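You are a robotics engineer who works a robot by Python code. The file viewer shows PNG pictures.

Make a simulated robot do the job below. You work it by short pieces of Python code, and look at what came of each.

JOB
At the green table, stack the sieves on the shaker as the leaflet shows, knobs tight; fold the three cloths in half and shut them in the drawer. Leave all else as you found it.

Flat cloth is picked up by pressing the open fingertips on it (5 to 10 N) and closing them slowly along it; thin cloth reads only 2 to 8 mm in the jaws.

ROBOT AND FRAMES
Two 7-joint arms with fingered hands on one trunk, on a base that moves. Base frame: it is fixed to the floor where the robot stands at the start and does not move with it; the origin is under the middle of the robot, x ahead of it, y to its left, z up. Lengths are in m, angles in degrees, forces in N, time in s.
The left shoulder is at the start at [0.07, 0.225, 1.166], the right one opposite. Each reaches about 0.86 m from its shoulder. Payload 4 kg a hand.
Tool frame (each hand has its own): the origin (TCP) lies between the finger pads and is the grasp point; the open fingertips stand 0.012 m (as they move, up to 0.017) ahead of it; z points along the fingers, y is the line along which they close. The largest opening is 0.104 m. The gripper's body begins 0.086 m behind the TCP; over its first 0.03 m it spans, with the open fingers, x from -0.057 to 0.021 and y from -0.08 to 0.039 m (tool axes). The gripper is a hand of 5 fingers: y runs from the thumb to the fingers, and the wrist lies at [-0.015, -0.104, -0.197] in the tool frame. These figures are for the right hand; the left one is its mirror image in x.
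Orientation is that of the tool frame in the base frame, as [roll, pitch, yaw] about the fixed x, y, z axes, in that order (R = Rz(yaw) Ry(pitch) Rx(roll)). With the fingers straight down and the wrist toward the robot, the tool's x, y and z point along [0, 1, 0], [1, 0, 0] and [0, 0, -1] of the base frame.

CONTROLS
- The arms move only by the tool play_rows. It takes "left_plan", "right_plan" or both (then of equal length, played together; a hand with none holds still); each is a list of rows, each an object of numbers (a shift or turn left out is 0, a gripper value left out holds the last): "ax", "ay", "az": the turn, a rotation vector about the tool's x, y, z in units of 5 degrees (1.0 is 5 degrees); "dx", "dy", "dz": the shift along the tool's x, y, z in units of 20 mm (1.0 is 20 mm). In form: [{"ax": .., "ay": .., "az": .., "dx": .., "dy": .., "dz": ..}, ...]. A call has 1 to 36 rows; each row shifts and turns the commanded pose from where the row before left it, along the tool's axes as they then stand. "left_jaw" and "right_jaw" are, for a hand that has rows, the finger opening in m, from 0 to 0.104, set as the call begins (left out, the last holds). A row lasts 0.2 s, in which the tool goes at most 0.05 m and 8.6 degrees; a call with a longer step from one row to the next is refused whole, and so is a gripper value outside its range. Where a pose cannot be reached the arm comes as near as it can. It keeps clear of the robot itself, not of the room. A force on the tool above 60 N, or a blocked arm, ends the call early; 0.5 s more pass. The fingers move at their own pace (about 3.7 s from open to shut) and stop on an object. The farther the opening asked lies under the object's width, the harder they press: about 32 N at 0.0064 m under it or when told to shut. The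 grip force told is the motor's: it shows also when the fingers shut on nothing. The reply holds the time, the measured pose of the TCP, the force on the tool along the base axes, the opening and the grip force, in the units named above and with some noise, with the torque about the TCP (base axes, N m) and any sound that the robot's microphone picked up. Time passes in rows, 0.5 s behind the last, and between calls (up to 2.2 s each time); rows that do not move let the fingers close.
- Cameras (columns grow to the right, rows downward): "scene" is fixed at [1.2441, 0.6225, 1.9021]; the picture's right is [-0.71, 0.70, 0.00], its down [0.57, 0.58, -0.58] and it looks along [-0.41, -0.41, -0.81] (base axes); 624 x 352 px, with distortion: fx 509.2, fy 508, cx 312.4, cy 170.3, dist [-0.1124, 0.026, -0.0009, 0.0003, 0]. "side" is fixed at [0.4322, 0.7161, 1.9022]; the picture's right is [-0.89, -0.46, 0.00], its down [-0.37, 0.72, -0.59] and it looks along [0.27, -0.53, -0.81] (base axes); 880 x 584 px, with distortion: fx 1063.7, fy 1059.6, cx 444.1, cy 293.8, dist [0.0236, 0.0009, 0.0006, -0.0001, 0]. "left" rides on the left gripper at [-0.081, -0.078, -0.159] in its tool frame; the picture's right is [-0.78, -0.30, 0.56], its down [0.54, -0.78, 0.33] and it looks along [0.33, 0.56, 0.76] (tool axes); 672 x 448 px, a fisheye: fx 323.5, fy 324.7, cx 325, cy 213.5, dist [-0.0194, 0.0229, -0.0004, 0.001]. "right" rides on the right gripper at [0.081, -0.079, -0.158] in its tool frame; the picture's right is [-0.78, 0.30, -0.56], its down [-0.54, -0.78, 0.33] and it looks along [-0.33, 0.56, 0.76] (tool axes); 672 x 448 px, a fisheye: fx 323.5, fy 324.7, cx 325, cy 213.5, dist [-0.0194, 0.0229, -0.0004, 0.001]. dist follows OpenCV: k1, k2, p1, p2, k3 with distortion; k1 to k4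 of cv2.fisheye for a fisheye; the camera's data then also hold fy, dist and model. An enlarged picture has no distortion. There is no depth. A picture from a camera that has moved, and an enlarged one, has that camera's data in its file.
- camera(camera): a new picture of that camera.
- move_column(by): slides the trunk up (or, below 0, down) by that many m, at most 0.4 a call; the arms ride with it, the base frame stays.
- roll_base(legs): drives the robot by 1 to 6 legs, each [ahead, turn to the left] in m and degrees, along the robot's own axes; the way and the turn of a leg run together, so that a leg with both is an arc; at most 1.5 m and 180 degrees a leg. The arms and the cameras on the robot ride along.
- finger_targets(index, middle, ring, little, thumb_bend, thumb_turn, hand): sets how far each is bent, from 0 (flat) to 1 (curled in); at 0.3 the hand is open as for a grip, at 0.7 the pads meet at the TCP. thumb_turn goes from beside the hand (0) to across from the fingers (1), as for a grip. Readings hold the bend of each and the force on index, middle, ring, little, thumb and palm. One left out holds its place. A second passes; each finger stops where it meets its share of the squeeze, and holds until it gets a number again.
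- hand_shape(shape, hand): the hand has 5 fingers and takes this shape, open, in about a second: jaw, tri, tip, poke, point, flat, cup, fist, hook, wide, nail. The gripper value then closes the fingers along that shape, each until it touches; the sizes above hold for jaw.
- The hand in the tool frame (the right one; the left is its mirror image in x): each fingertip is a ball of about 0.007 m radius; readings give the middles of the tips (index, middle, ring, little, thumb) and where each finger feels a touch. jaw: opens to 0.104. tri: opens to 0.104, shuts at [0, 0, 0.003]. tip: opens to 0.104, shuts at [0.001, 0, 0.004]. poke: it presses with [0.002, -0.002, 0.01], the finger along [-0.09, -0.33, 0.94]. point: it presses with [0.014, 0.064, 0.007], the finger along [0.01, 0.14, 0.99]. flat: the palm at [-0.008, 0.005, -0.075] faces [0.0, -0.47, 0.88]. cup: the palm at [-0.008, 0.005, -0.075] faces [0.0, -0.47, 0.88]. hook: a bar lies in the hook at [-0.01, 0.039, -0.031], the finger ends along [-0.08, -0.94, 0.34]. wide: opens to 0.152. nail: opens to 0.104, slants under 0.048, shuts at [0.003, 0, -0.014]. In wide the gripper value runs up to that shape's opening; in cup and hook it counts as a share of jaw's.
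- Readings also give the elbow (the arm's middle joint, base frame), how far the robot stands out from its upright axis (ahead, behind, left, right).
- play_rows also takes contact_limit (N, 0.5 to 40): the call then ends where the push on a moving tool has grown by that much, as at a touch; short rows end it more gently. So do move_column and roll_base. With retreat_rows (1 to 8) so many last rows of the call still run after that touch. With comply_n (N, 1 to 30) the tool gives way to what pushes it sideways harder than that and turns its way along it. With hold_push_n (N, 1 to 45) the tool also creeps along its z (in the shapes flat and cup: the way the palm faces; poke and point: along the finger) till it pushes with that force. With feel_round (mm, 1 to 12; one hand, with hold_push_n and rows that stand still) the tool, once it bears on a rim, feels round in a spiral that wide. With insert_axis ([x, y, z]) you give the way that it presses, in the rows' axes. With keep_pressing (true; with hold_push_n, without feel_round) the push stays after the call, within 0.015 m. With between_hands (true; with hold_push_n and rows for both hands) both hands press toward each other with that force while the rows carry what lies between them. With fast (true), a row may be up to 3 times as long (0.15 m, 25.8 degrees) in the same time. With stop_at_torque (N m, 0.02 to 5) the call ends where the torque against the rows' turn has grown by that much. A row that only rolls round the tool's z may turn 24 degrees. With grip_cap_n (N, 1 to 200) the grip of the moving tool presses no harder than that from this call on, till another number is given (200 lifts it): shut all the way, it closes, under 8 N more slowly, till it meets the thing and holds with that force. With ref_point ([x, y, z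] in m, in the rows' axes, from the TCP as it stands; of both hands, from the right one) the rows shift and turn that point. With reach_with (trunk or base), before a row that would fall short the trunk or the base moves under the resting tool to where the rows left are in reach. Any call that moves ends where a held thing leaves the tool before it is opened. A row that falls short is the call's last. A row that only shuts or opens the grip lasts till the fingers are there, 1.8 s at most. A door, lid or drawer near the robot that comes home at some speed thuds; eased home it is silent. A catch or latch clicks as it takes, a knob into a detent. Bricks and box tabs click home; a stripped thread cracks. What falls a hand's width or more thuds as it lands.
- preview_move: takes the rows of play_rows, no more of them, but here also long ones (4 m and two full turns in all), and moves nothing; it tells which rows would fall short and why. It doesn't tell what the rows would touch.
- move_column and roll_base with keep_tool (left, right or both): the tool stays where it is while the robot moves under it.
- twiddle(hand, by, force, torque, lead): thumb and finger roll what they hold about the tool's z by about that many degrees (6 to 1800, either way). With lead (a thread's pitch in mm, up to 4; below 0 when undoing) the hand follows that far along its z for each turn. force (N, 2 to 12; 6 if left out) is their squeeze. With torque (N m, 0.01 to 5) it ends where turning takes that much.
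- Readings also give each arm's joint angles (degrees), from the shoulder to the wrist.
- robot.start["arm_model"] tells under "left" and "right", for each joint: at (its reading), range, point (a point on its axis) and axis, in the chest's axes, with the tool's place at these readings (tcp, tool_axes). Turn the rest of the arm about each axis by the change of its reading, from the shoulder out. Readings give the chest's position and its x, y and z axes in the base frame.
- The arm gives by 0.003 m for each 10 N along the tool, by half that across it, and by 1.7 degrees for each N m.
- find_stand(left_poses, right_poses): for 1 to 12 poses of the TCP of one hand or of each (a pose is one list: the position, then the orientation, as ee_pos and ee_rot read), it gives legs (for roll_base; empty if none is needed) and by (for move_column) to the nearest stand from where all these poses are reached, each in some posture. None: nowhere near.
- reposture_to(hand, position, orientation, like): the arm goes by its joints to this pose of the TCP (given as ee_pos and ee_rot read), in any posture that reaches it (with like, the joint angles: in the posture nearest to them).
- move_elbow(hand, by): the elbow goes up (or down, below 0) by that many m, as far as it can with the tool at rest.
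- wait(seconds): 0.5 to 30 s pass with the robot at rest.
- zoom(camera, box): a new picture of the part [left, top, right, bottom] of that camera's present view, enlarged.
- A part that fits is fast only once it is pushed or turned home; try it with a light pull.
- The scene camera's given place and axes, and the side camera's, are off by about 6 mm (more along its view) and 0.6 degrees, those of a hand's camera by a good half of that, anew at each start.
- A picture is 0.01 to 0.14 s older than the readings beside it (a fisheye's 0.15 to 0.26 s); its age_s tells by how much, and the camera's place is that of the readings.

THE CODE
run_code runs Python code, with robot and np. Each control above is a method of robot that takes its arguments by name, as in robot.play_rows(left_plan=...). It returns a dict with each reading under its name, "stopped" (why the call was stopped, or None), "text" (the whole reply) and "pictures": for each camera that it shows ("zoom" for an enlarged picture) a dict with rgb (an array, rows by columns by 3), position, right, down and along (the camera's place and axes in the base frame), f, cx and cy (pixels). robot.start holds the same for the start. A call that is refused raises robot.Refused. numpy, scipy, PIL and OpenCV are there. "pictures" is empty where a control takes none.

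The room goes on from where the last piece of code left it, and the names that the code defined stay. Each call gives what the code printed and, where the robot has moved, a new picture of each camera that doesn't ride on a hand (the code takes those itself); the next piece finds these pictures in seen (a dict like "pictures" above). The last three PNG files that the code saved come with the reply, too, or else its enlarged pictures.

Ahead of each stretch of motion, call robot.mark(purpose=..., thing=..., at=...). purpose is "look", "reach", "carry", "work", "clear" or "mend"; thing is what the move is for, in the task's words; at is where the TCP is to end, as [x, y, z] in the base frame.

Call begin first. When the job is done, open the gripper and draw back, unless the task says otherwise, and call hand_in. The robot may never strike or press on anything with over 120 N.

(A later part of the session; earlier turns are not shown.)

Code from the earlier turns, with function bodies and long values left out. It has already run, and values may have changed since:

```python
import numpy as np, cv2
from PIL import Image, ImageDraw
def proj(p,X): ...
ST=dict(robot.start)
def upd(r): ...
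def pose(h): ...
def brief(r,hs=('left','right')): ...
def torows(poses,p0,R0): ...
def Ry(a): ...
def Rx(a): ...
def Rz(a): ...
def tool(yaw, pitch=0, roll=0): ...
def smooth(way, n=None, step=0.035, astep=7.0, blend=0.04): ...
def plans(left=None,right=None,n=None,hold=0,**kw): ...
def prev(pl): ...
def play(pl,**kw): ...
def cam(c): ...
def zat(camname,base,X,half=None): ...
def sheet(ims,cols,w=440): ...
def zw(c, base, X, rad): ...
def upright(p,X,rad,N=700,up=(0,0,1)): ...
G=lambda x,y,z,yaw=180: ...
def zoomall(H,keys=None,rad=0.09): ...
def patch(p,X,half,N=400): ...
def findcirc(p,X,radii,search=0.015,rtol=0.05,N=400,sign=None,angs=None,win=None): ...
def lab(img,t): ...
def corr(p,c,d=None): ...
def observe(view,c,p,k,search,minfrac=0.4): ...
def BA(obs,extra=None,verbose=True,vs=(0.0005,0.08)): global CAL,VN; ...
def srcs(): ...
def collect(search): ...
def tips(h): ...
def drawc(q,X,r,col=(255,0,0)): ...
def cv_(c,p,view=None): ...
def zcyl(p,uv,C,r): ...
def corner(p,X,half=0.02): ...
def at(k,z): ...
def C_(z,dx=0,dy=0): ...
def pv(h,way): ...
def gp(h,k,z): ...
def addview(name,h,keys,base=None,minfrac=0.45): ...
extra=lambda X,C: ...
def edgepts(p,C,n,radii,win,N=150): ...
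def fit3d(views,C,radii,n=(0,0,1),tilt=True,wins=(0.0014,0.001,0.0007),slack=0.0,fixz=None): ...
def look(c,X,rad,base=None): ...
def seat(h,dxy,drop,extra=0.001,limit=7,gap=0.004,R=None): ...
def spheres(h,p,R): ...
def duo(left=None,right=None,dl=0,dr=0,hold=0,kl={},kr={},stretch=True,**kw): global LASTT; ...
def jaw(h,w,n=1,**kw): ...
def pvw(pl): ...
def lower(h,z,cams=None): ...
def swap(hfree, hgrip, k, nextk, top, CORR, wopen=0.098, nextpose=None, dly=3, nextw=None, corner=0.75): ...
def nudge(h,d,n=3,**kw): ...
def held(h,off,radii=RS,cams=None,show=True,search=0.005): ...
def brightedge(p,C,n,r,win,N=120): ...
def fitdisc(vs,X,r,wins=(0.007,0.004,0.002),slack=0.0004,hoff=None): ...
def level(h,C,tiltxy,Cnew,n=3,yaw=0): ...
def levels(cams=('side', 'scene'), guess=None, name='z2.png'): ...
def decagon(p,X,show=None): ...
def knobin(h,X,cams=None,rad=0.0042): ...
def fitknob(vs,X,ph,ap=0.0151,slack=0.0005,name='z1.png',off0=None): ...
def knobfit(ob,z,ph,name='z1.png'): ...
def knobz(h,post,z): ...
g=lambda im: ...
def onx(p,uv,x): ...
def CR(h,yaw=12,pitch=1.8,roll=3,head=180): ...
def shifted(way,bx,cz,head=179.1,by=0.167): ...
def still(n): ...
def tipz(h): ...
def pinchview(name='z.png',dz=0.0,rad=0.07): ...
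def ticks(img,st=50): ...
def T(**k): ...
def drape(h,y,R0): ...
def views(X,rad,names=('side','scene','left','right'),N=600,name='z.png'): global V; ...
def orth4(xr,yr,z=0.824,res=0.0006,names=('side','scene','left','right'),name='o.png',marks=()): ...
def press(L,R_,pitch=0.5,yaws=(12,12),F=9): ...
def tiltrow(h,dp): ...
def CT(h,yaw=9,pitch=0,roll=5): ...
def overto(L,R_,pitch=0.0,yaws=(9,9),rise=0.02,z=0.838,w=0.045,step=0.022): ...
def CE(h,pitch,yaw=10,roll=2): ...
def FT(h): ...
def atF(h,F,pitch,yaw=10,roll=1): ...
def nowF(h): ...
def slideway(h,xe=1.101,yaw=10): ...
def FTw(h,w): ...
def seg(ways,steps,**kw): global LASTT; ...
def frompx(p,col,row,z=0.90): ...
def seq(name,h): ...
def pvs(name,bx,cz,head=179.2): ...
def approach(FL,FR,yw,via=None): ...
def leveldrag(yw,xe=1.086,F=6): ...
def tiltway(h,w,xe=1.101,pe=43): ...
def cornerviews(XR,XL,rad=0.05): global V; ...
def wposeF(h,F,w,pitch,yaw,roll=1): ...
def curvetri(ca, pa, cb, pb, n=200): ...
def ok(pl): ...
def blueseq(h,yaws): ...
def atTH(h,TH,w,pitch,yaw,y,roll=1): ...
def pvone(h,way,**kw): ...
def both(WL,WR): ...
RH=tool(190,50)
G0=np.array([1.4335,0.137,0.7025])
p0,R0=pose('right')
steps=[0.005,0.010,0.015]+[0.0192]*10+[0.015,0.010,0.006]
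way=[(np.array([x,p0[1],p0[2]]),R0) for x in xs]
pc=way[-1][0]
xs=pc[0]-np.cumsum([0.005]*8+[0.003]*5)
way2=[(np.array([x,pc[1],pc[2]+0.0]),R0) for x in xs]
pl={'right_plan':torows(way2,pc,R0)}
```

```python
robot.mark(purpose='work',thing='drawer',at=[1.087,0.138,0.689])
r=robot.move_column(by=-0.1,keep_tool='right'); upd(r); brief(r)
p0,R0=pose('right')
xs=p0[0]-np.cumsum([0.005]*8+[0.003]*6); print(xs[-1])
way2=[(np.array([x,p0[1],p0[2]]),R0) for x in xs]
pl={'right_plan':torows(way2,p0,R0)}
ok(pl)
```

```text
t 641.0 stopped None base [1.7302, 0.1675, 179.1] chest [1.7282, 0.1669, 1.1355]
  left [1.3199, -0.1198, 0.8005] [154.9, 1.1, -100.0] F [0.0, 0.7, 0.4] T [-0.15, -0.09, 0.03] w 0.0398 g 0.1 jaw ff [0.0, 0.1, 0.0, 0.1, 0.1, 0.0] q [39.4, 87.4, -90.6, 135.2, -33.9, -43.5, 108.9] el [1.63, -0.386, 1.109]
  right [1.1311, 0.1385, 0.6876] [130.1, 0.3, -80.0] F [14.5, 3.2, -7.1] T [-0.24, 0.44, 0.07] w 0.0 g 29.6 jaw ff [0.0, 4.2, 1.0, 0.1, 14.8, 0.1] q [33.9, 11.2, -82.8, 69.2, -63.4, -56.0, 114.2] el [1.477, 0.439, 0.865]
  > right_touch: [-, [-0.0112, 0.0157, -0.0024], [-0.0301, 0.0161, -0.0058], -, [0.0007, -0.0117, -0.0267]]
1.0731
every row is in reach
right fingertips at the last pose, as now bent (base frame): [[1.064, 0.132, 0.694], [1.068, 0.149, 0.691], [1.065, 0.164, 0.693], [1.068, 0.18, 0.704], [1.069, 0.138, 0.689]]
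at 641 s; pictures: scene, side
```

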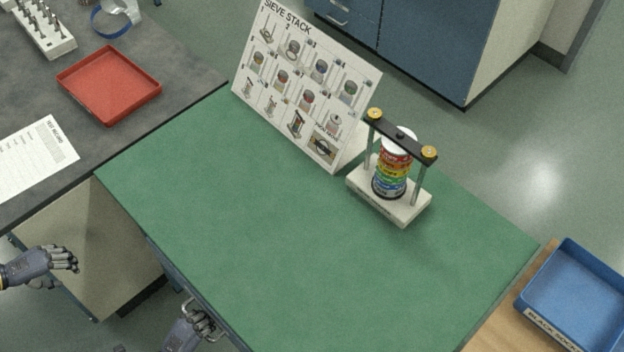

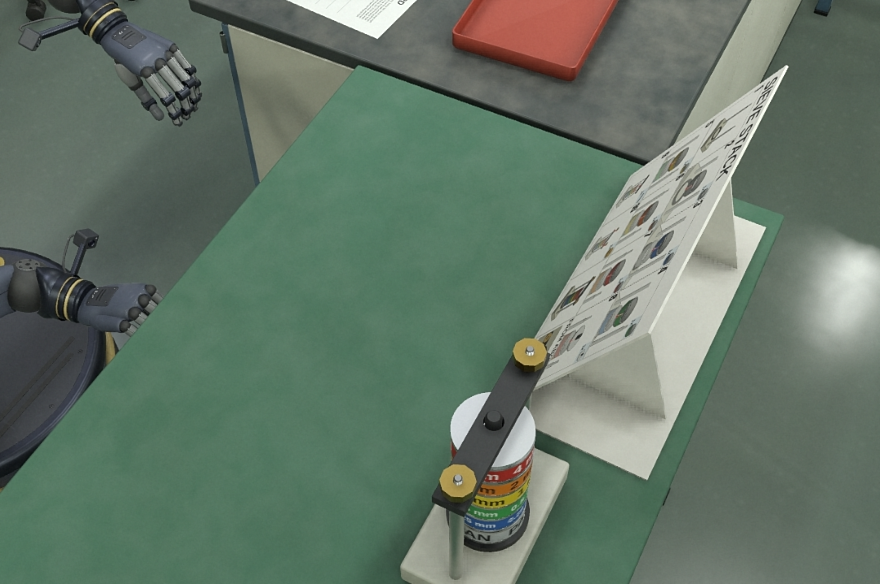

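```python
robot.mark(purpose='work',thing='drawer',at=[1.087,0.138,0.688])
r=play(pl,contact_limit=12)
print(r['text'][:300]); print(tipz('right'),ST['right_finger forces'])
X=np.array([1.09,0.145,0.735])
Image.fromarray(g(np.hstack([upright(corr(cam(c),c),X,0.26,700)['rgb'] for c in ('right','left')]))).save('z.png')
```

```text
t 644.4 stopped stopped in row 14 (right hand): the force on the tool changed by as much as was asked; the commanded pose now lies on the row's line, as far along as the tool got base [1.7298, 0.1675, 179.1] chest [1.7284, 0.167, 1.1357]
  right [1.0833, 0.1375, 0.6848] [129.6, 0.3, -79.9] F [7.8, 3.6, -0.1] T [-0.39, 0.05, 0.36] w 0.0 g 29.9 jaw ff [0.0, 3.0, 0.0, 0.0, 3.8, 0.0] q [37.6, 6.3, -81.4, 56.8, -66.2, -50.3, 120.9] el [1.457, 0.412, 0.876]
  > right_touch: [-, [-0.0117, 0.0169, -0.0021], -, -, [0.0006, -0.0093, -0.0277]]
  > right joints allow a turn about the tool's z of: [50.0, -220.0]
  > heard: thud
  > stopped in row 14 (right hand): the force on the tool changed by as much as was asked; the commanded pose now lies on the row's line, as far along as the tool got
t: 644.4
left_ee_pos: [1.3199, -0.1198, 0.8002]
left_ee_rot: [154.9, 1.1, -100.0]
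left_contact_force: [0.3, -1.0, 0.7]
left_wrist_torque: [-0.05, -0.11, -0.15]
left_width: 0.0398
left_grip_force: 0.0
left_shape: jaw
left_bend: [0.55, 0.55, 0.55, 0.55, 0.54, 1.0]
left_finger forces: [0.1, 0.1, 0.0, 0
[[1.0794 0.1306 0.6851]
 [1.0838 0.1484 0.6818]
 [1.0828 0.1643 0.6832]
 [1.0844 0.1792 0.6951]
 [1.0847 0.1384 0.6826]] [0.0, 3.0, 0.0, 0.0, 3.8, 0.0]
at 644 s; pictures: scene, side, z.png
```

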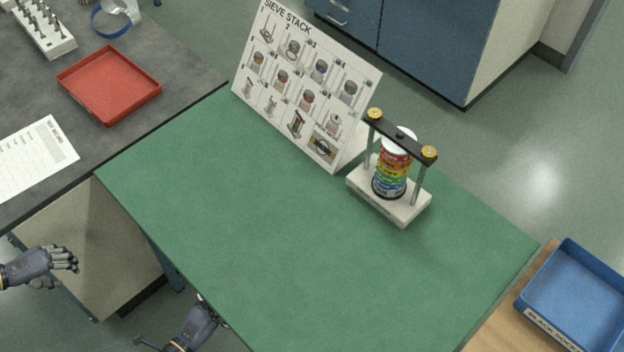

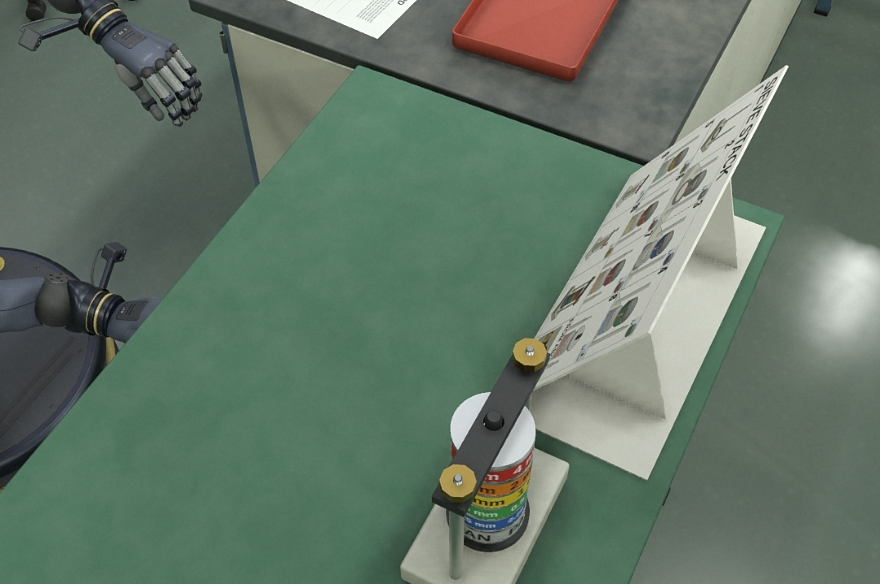

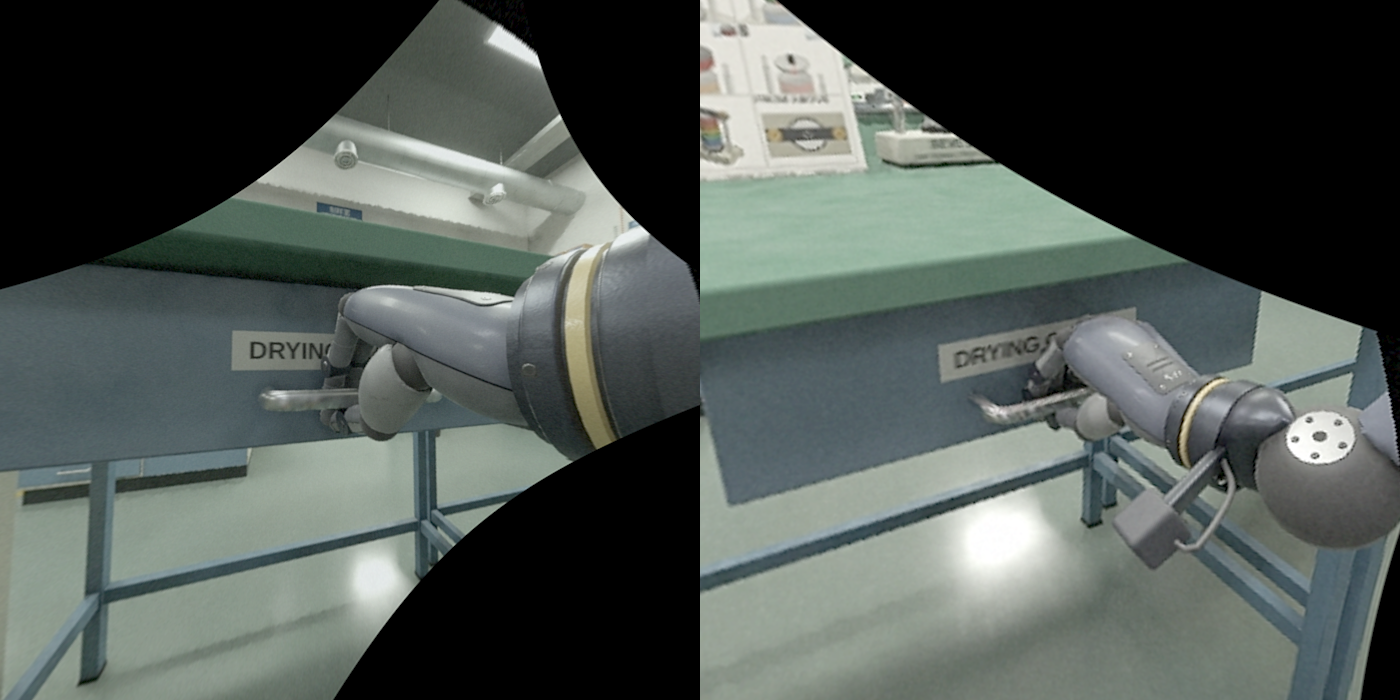

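```python
rows=[dict(dz=-0.3,dy=-0.05),dict(dz=-0.25,dy=-0.05),dict(dz=-0.2,dy=-0.05),dict(dz=-0.15),dict(dz=-0.15),dict(dz=-0.2),dict(dz=-0.45),dict(dz=-0.7)]
robot.mark(purpose='clear',thing='drawer',at=[1.122,0.143,0.713])
if ok({'right_plan':rows}):
    r=play({'right_plan':rows},right_jaw=0.032,grip_cap_n=200)
    print(tipz('right'),ST['right_finger forces'])
    X=np.array([1.11,0.145,0.715])
    Image.fromarray(g(np.hstack([upright(corr(cam(c),c),X,0.12,700)['rgb'] for c in ('right','left')]))).save('z.png')
```

```text
every row is in reach
right fingertips at the last pose, as now bent (base frame): [[1.116, 0.138, 0.716], [1.12, 0.155, 0.712], [1.119, 0.172, 0.713], [1.12, 0.186, 0.726], [1.121, 0.145, 0.713]]
t 646.5 stopped None base [1.73, 0.1675, 179.1] chest [1.7281, 0.1667, 1.1356]
  right [1.1184, 0.1441, 0.7157] [129.8, 0.4, -80.1] F [1.0, 0.6, -1.2] T [-0.49, 0.1, 0.07] w 0.0319 g 0.0 jaw ff [0.0, 0.0, 0.0, 0.0, 0.0, 0.1] q [34.6, 13.1, -79.4, 73.9, -61.1, -54.1, 109.2] el [1.474, 0.451, 0.869]
  > right joints allow a turn about the tool's z of: [60.0, -230.0]
[[1.1016 0.1353 0.7309]
 [1.0979 0.1518 0.7318]
 [1.0977 0.1686 0.7336]
 [1.1036 0.1853 0.7435]
 [1.131  0.1462 0.6954]] [0.0, 0.0, 0.0, 0.0, 0.0, 0.1]
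at 647 s; pictures: scene, side, z.png
```

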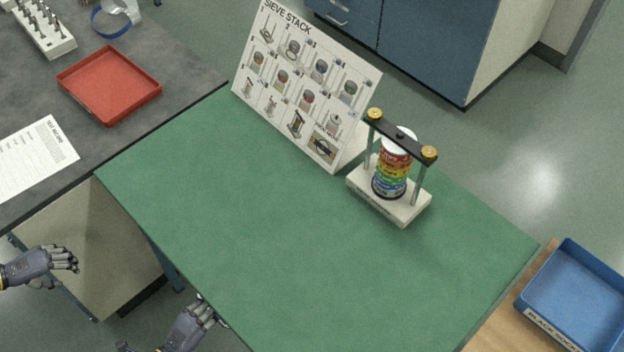

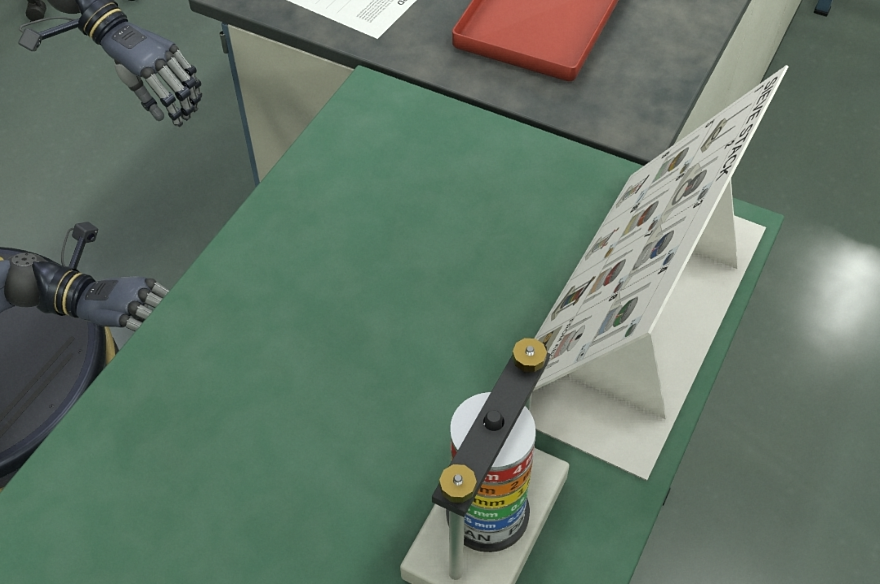

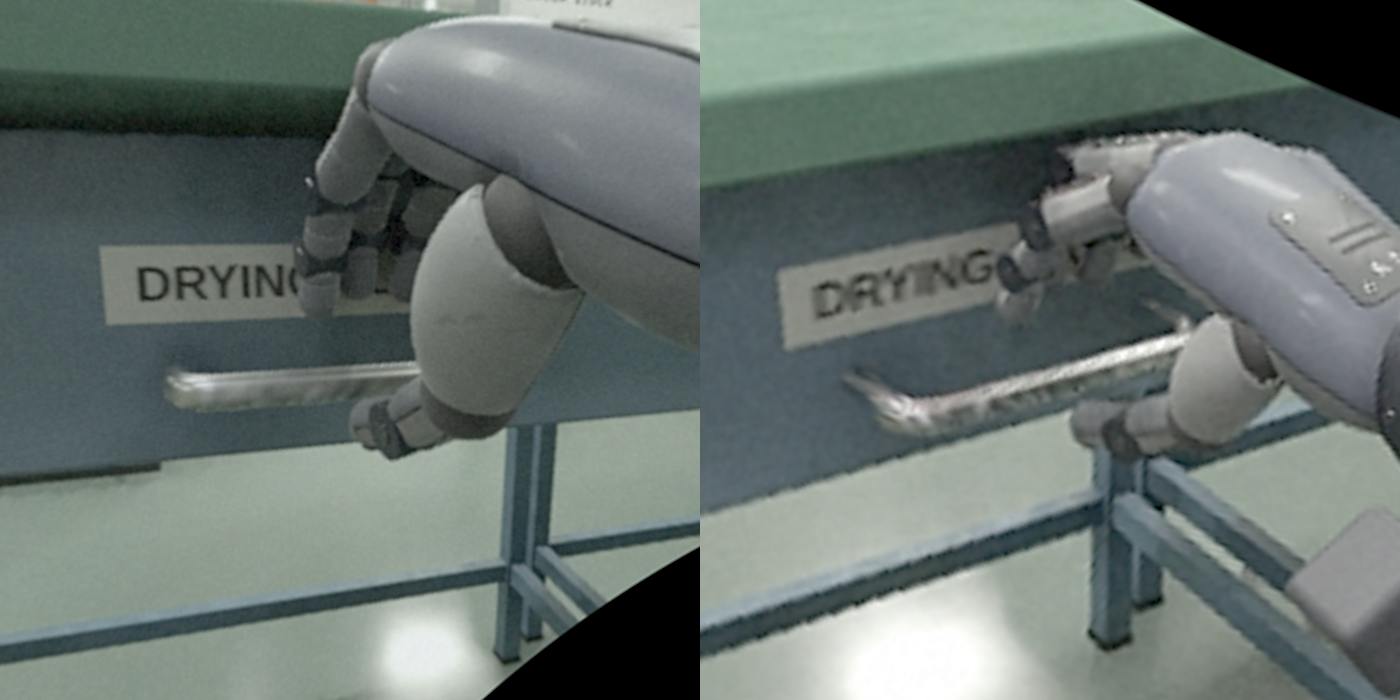

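```python
W={'right':[[((1.165,0.152,0.718),RH),((1.23,0.20,0.745),tool(190,44)),((1.31,0.30,0.80),tool(190,32))]]}
pl=seg(W,[0.03],blend=0.04)
if ok(pl):
    robot.mark(purpose='clear',thing='drawer',at=[1.31,0.30,0.80])
    r=play(pl,right_jaw=0.07)
    X=np.array([1.09,0.148,0.72])
    V={c:upright(look(c,X,0.13,base=cam(c)),X,0.13,700) for c in ('left','right')}
    ims=[]
    for c in V:
        im=ticks(V[c]['rgb']).copy()
        for P in ((1.112,0.088,0.7045),(1.112,0.208,0.7045),(1.075,0.088,0.7045),(1.075,0.208,0.7045)):
            u=proj(V[c],np.array(P)); cv2.drawMarker(im,(int(u[0]),int(u[1])),(255,0,0),0,14,1)
        ims.append(im)
    Image.fromarray(np.hstack(ims)).save('z.png')
    Image.fromarray(np.hstack([g(cam(c)['rgb']) for c in ('left','right')])).save('p.png')
```

```text
every row is in reach
right fingertips at the last pose, as now bent (base frame): [[1.29, 0.291, 0.809], [1.285, 0.308, 0.808], [1.284, 0.325, 0.812], [1.287, 0.341, 0.824], [1.328, 0.304, 0.785]]
t 649.1 stopped None base [1.7301, 0.1675, 179.1] chest [1.7282, 0.1668, 1.1351]
  right [1.3103, 0.3012, 0.8003] [148.3, -0.2, -79.8] F [0.4, -0.9, -0.9] T [-0.08, 0.02, -0.12] w 0.0709 g 0.0 jaw ff [0.0, 0.0, 0.0, 0.0, 0.0, 0.0] q [26.2, 54.4, -78.9, 135.7, -33.5, -68.5, 85.8] el [1.569, 0.651, 0.95]
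  > right joints allow a turn about the tool's z of: [110.0, -100.0]
at 649 s; pictures: scene, side, z.png, p.png
```

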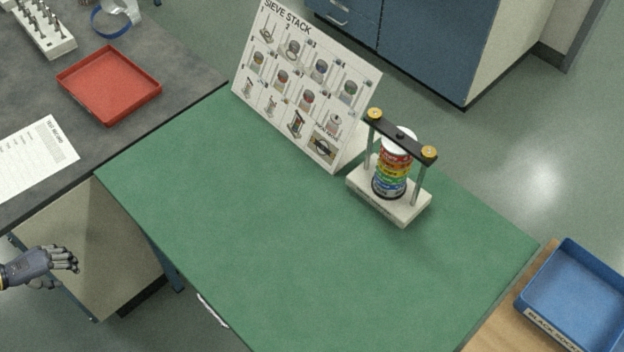

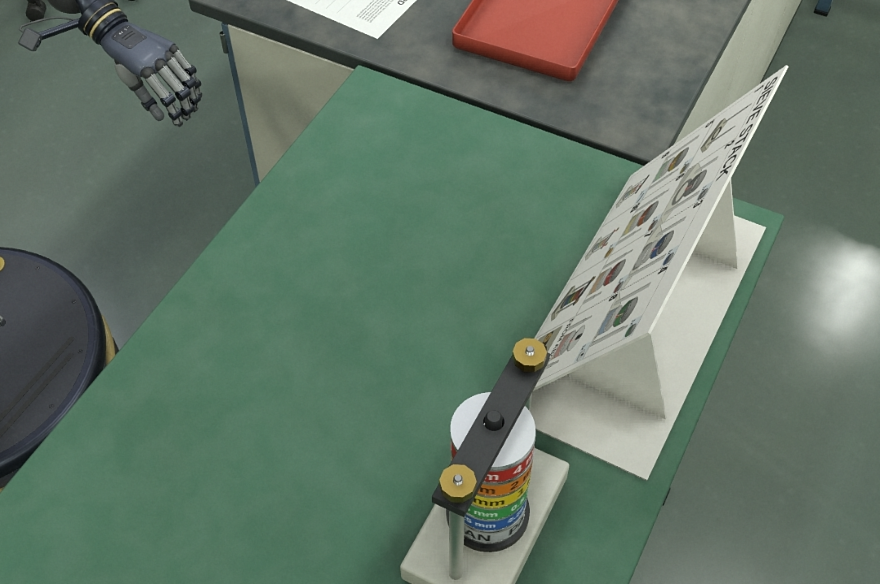

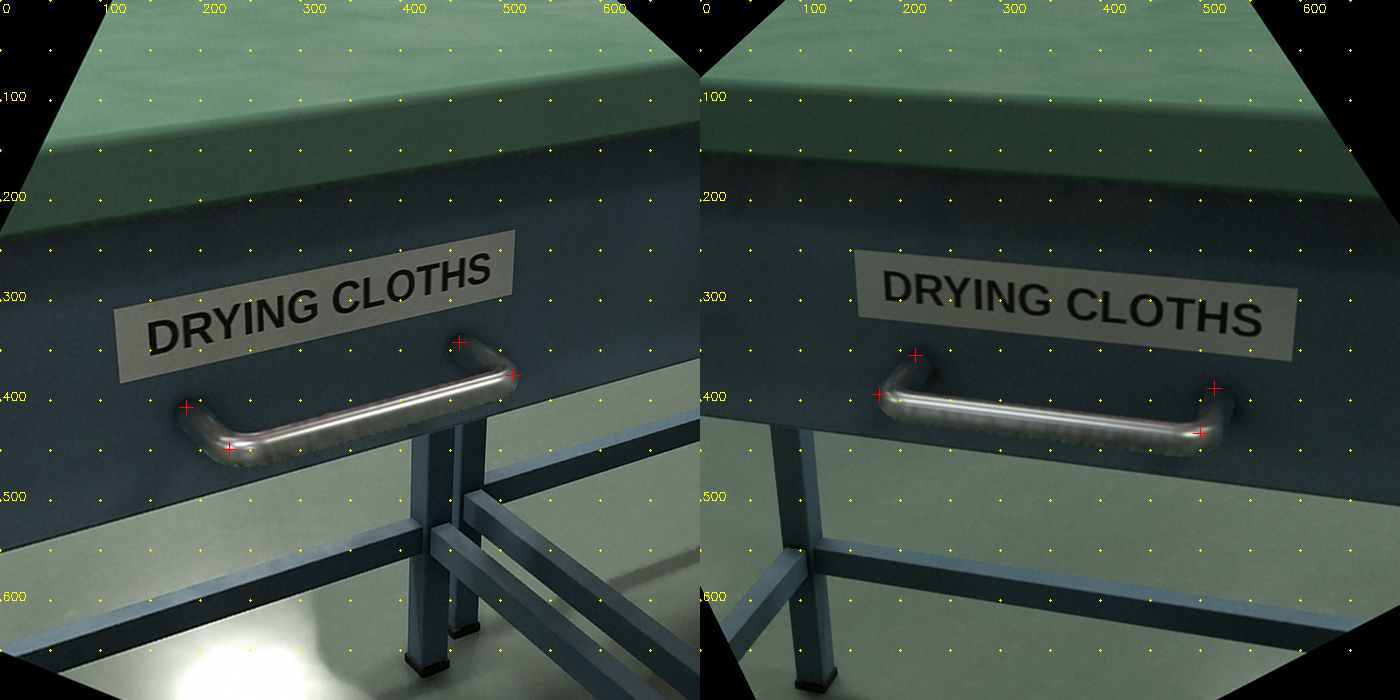

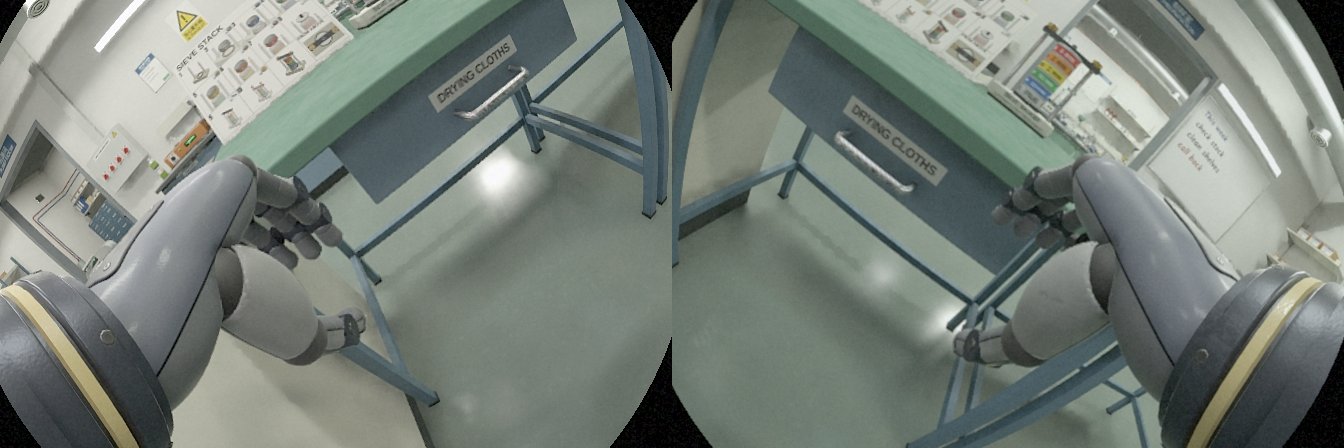

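```python
print('label',T(left=(114,309),right=(154,250)),T(left=(515,230),right=(598,289)))
a0=robot.start['pictures']['scene']['rgb']; a1=cam('scene')['rgb']
b0=robot.start['pictures']['side']['rgb']; b1=cam('side')['rgb']
top=np.hstack([cv2.resize(x,(880,496)) for x in (a0,a1)]); bot=np.hstack([b0,b1])
Image.fromarray(np.vstack([top,bot]).astype(np.uint8)).save('cmp.png')
crop=lambda x: cv2.resize(np.ascontiguousarray(x[275:345,180:250]),(420,420),interpolation=cv2.INTER_CUBIC)
Xs=np.array([0.62,0.22,0.93])
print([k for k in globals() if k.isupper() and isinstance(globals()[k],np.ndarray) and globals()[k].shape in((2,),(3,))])
z1=robot.zoom(camera='scene',box=[335,95,455,230])['pictures']['zoom']['rgb']
z2=robot.zoom(camera='side',box=[385,325,600,584])['pictures']['zoom']['rgb']
rs=lambda x: cv2.resize(x,(int(x.shape[1]*840/x.shape[0]),840))
Image.fromarray(np.hstack([np.vstack([crop(a0),crop(a1)]),rs(z1),rs(z2)]).astype(np.uint8)).save('fin.png')
```

```text
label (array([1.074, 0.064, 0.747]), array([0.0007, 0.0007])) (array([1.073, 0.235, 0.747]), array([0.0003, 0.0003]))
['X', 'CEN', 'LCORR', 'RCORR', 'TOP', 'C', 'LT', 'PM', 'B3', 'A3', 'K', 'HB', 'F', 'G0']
at 649 s; pictures: cmp.png
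```

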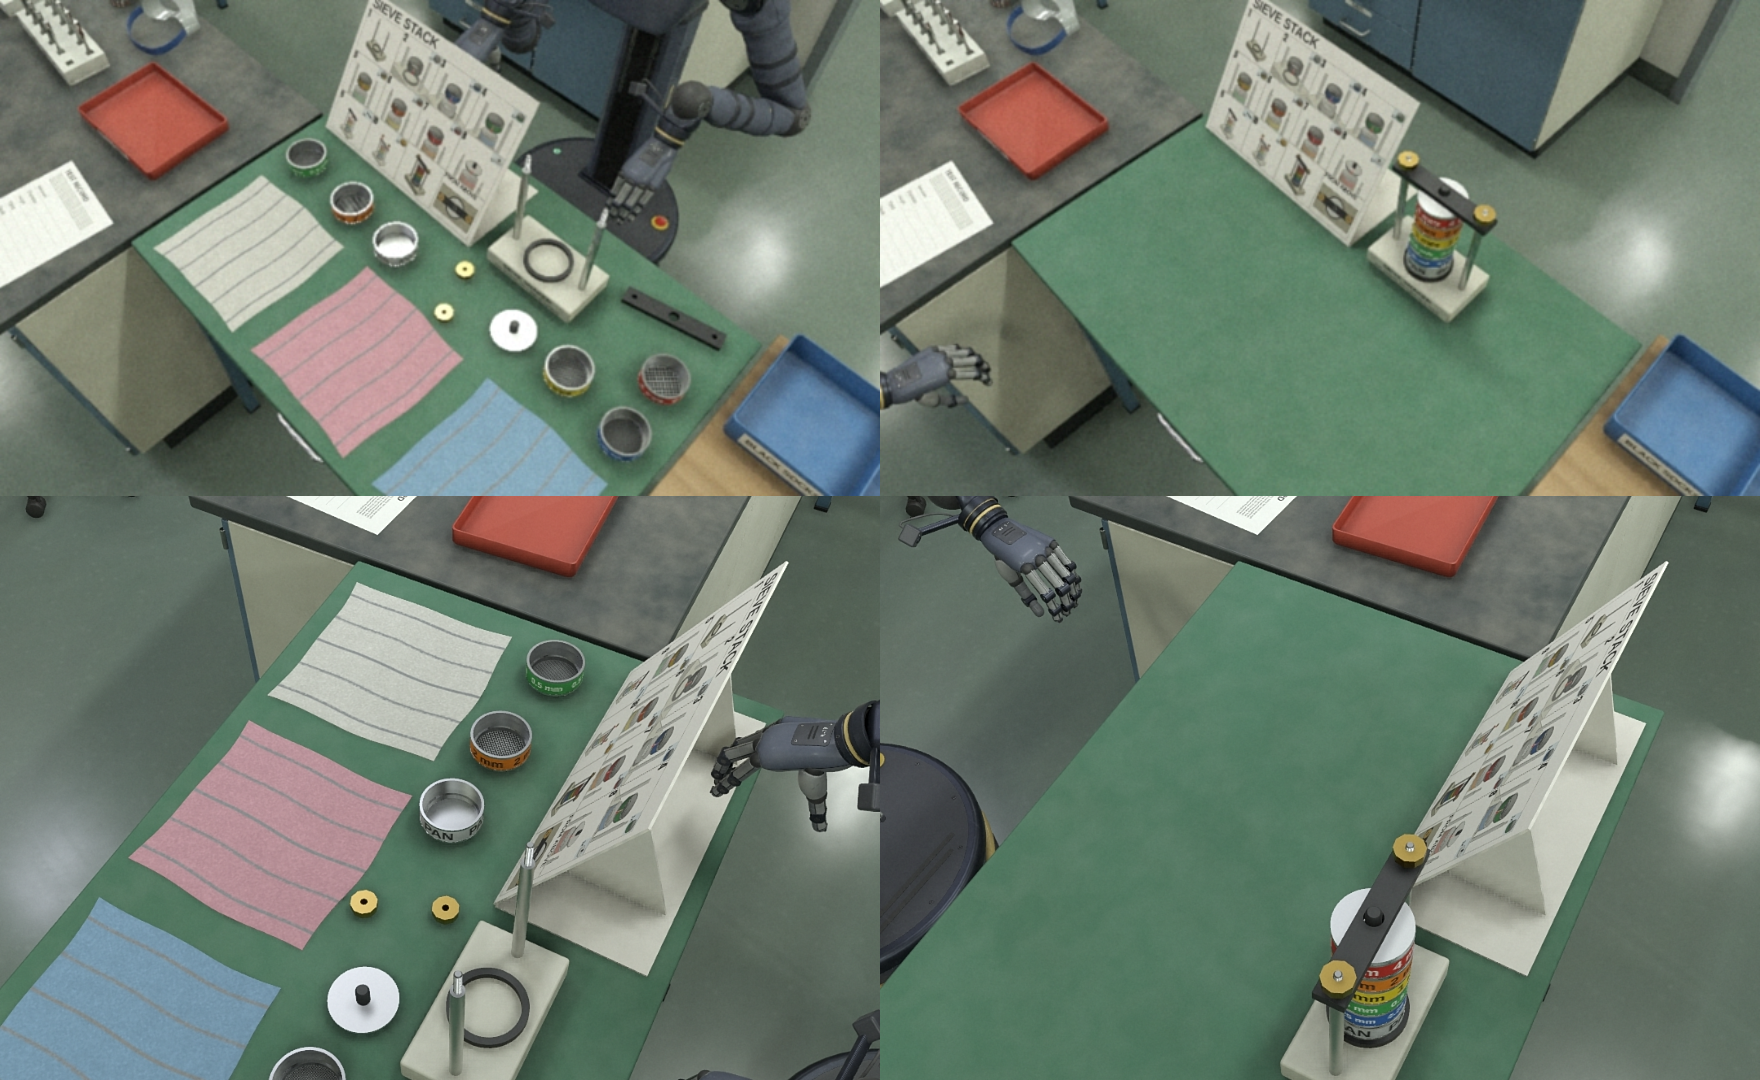

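View /workdir/runs/start0/fin.png

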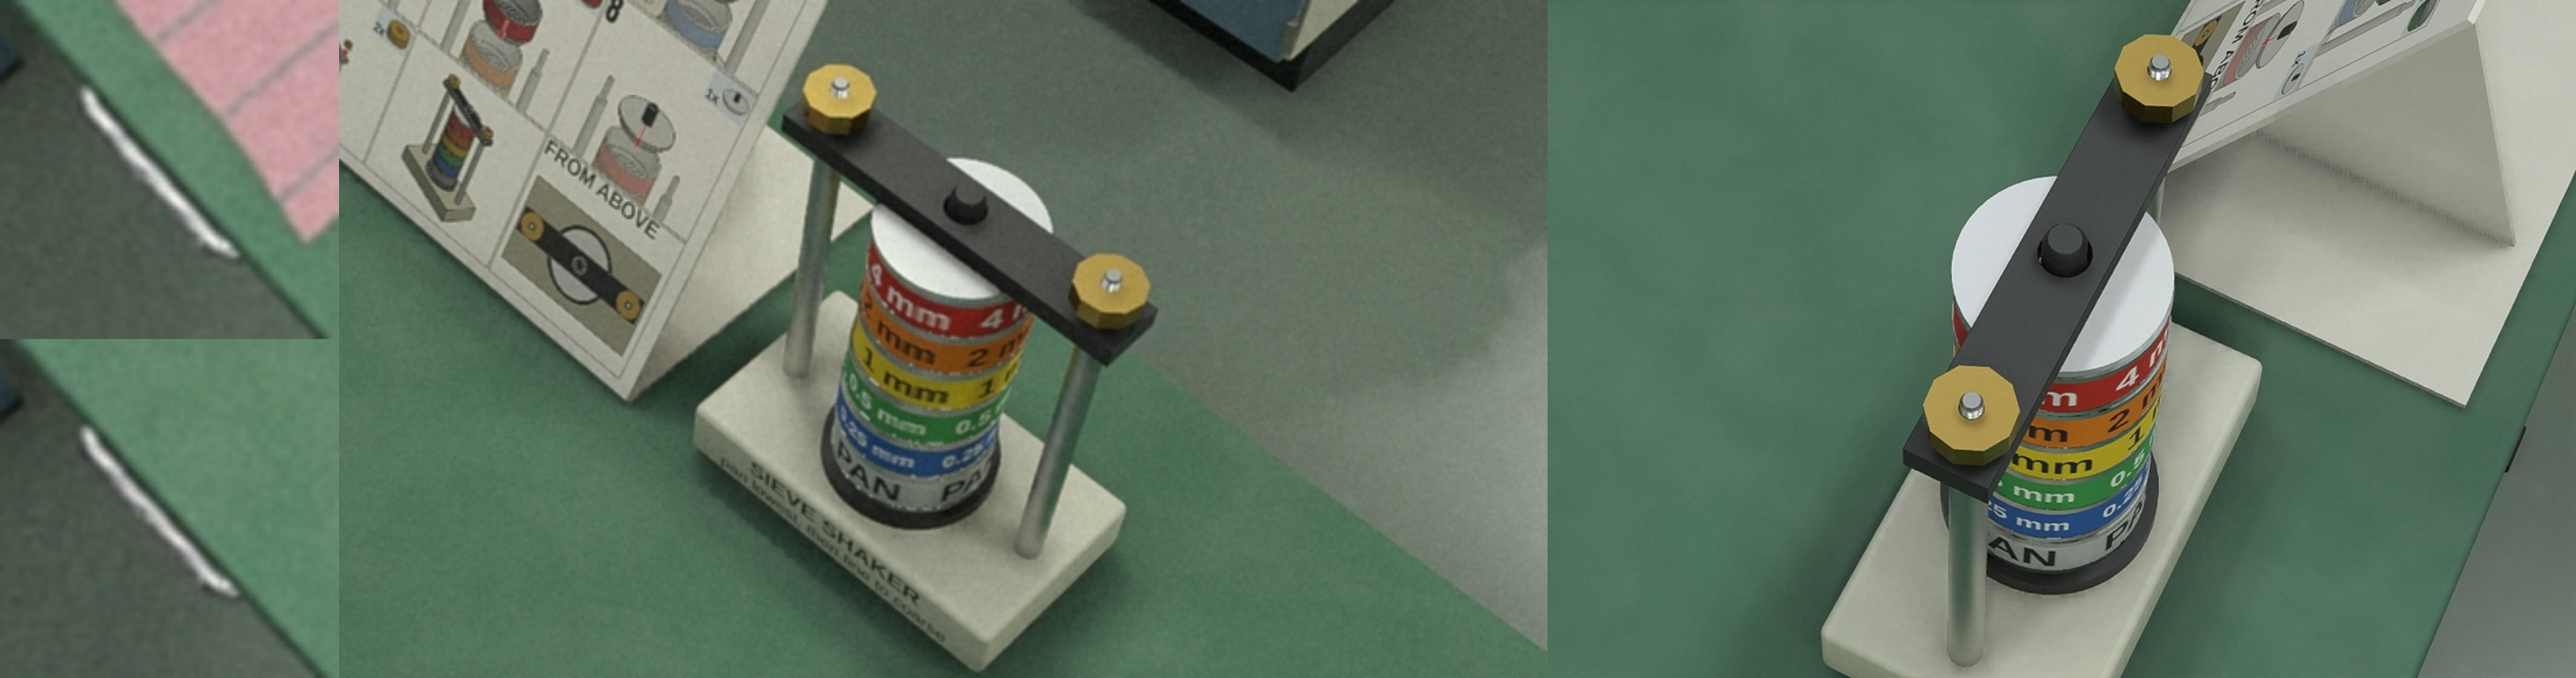

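Request:
hand_in()

```text
Handed in.
```

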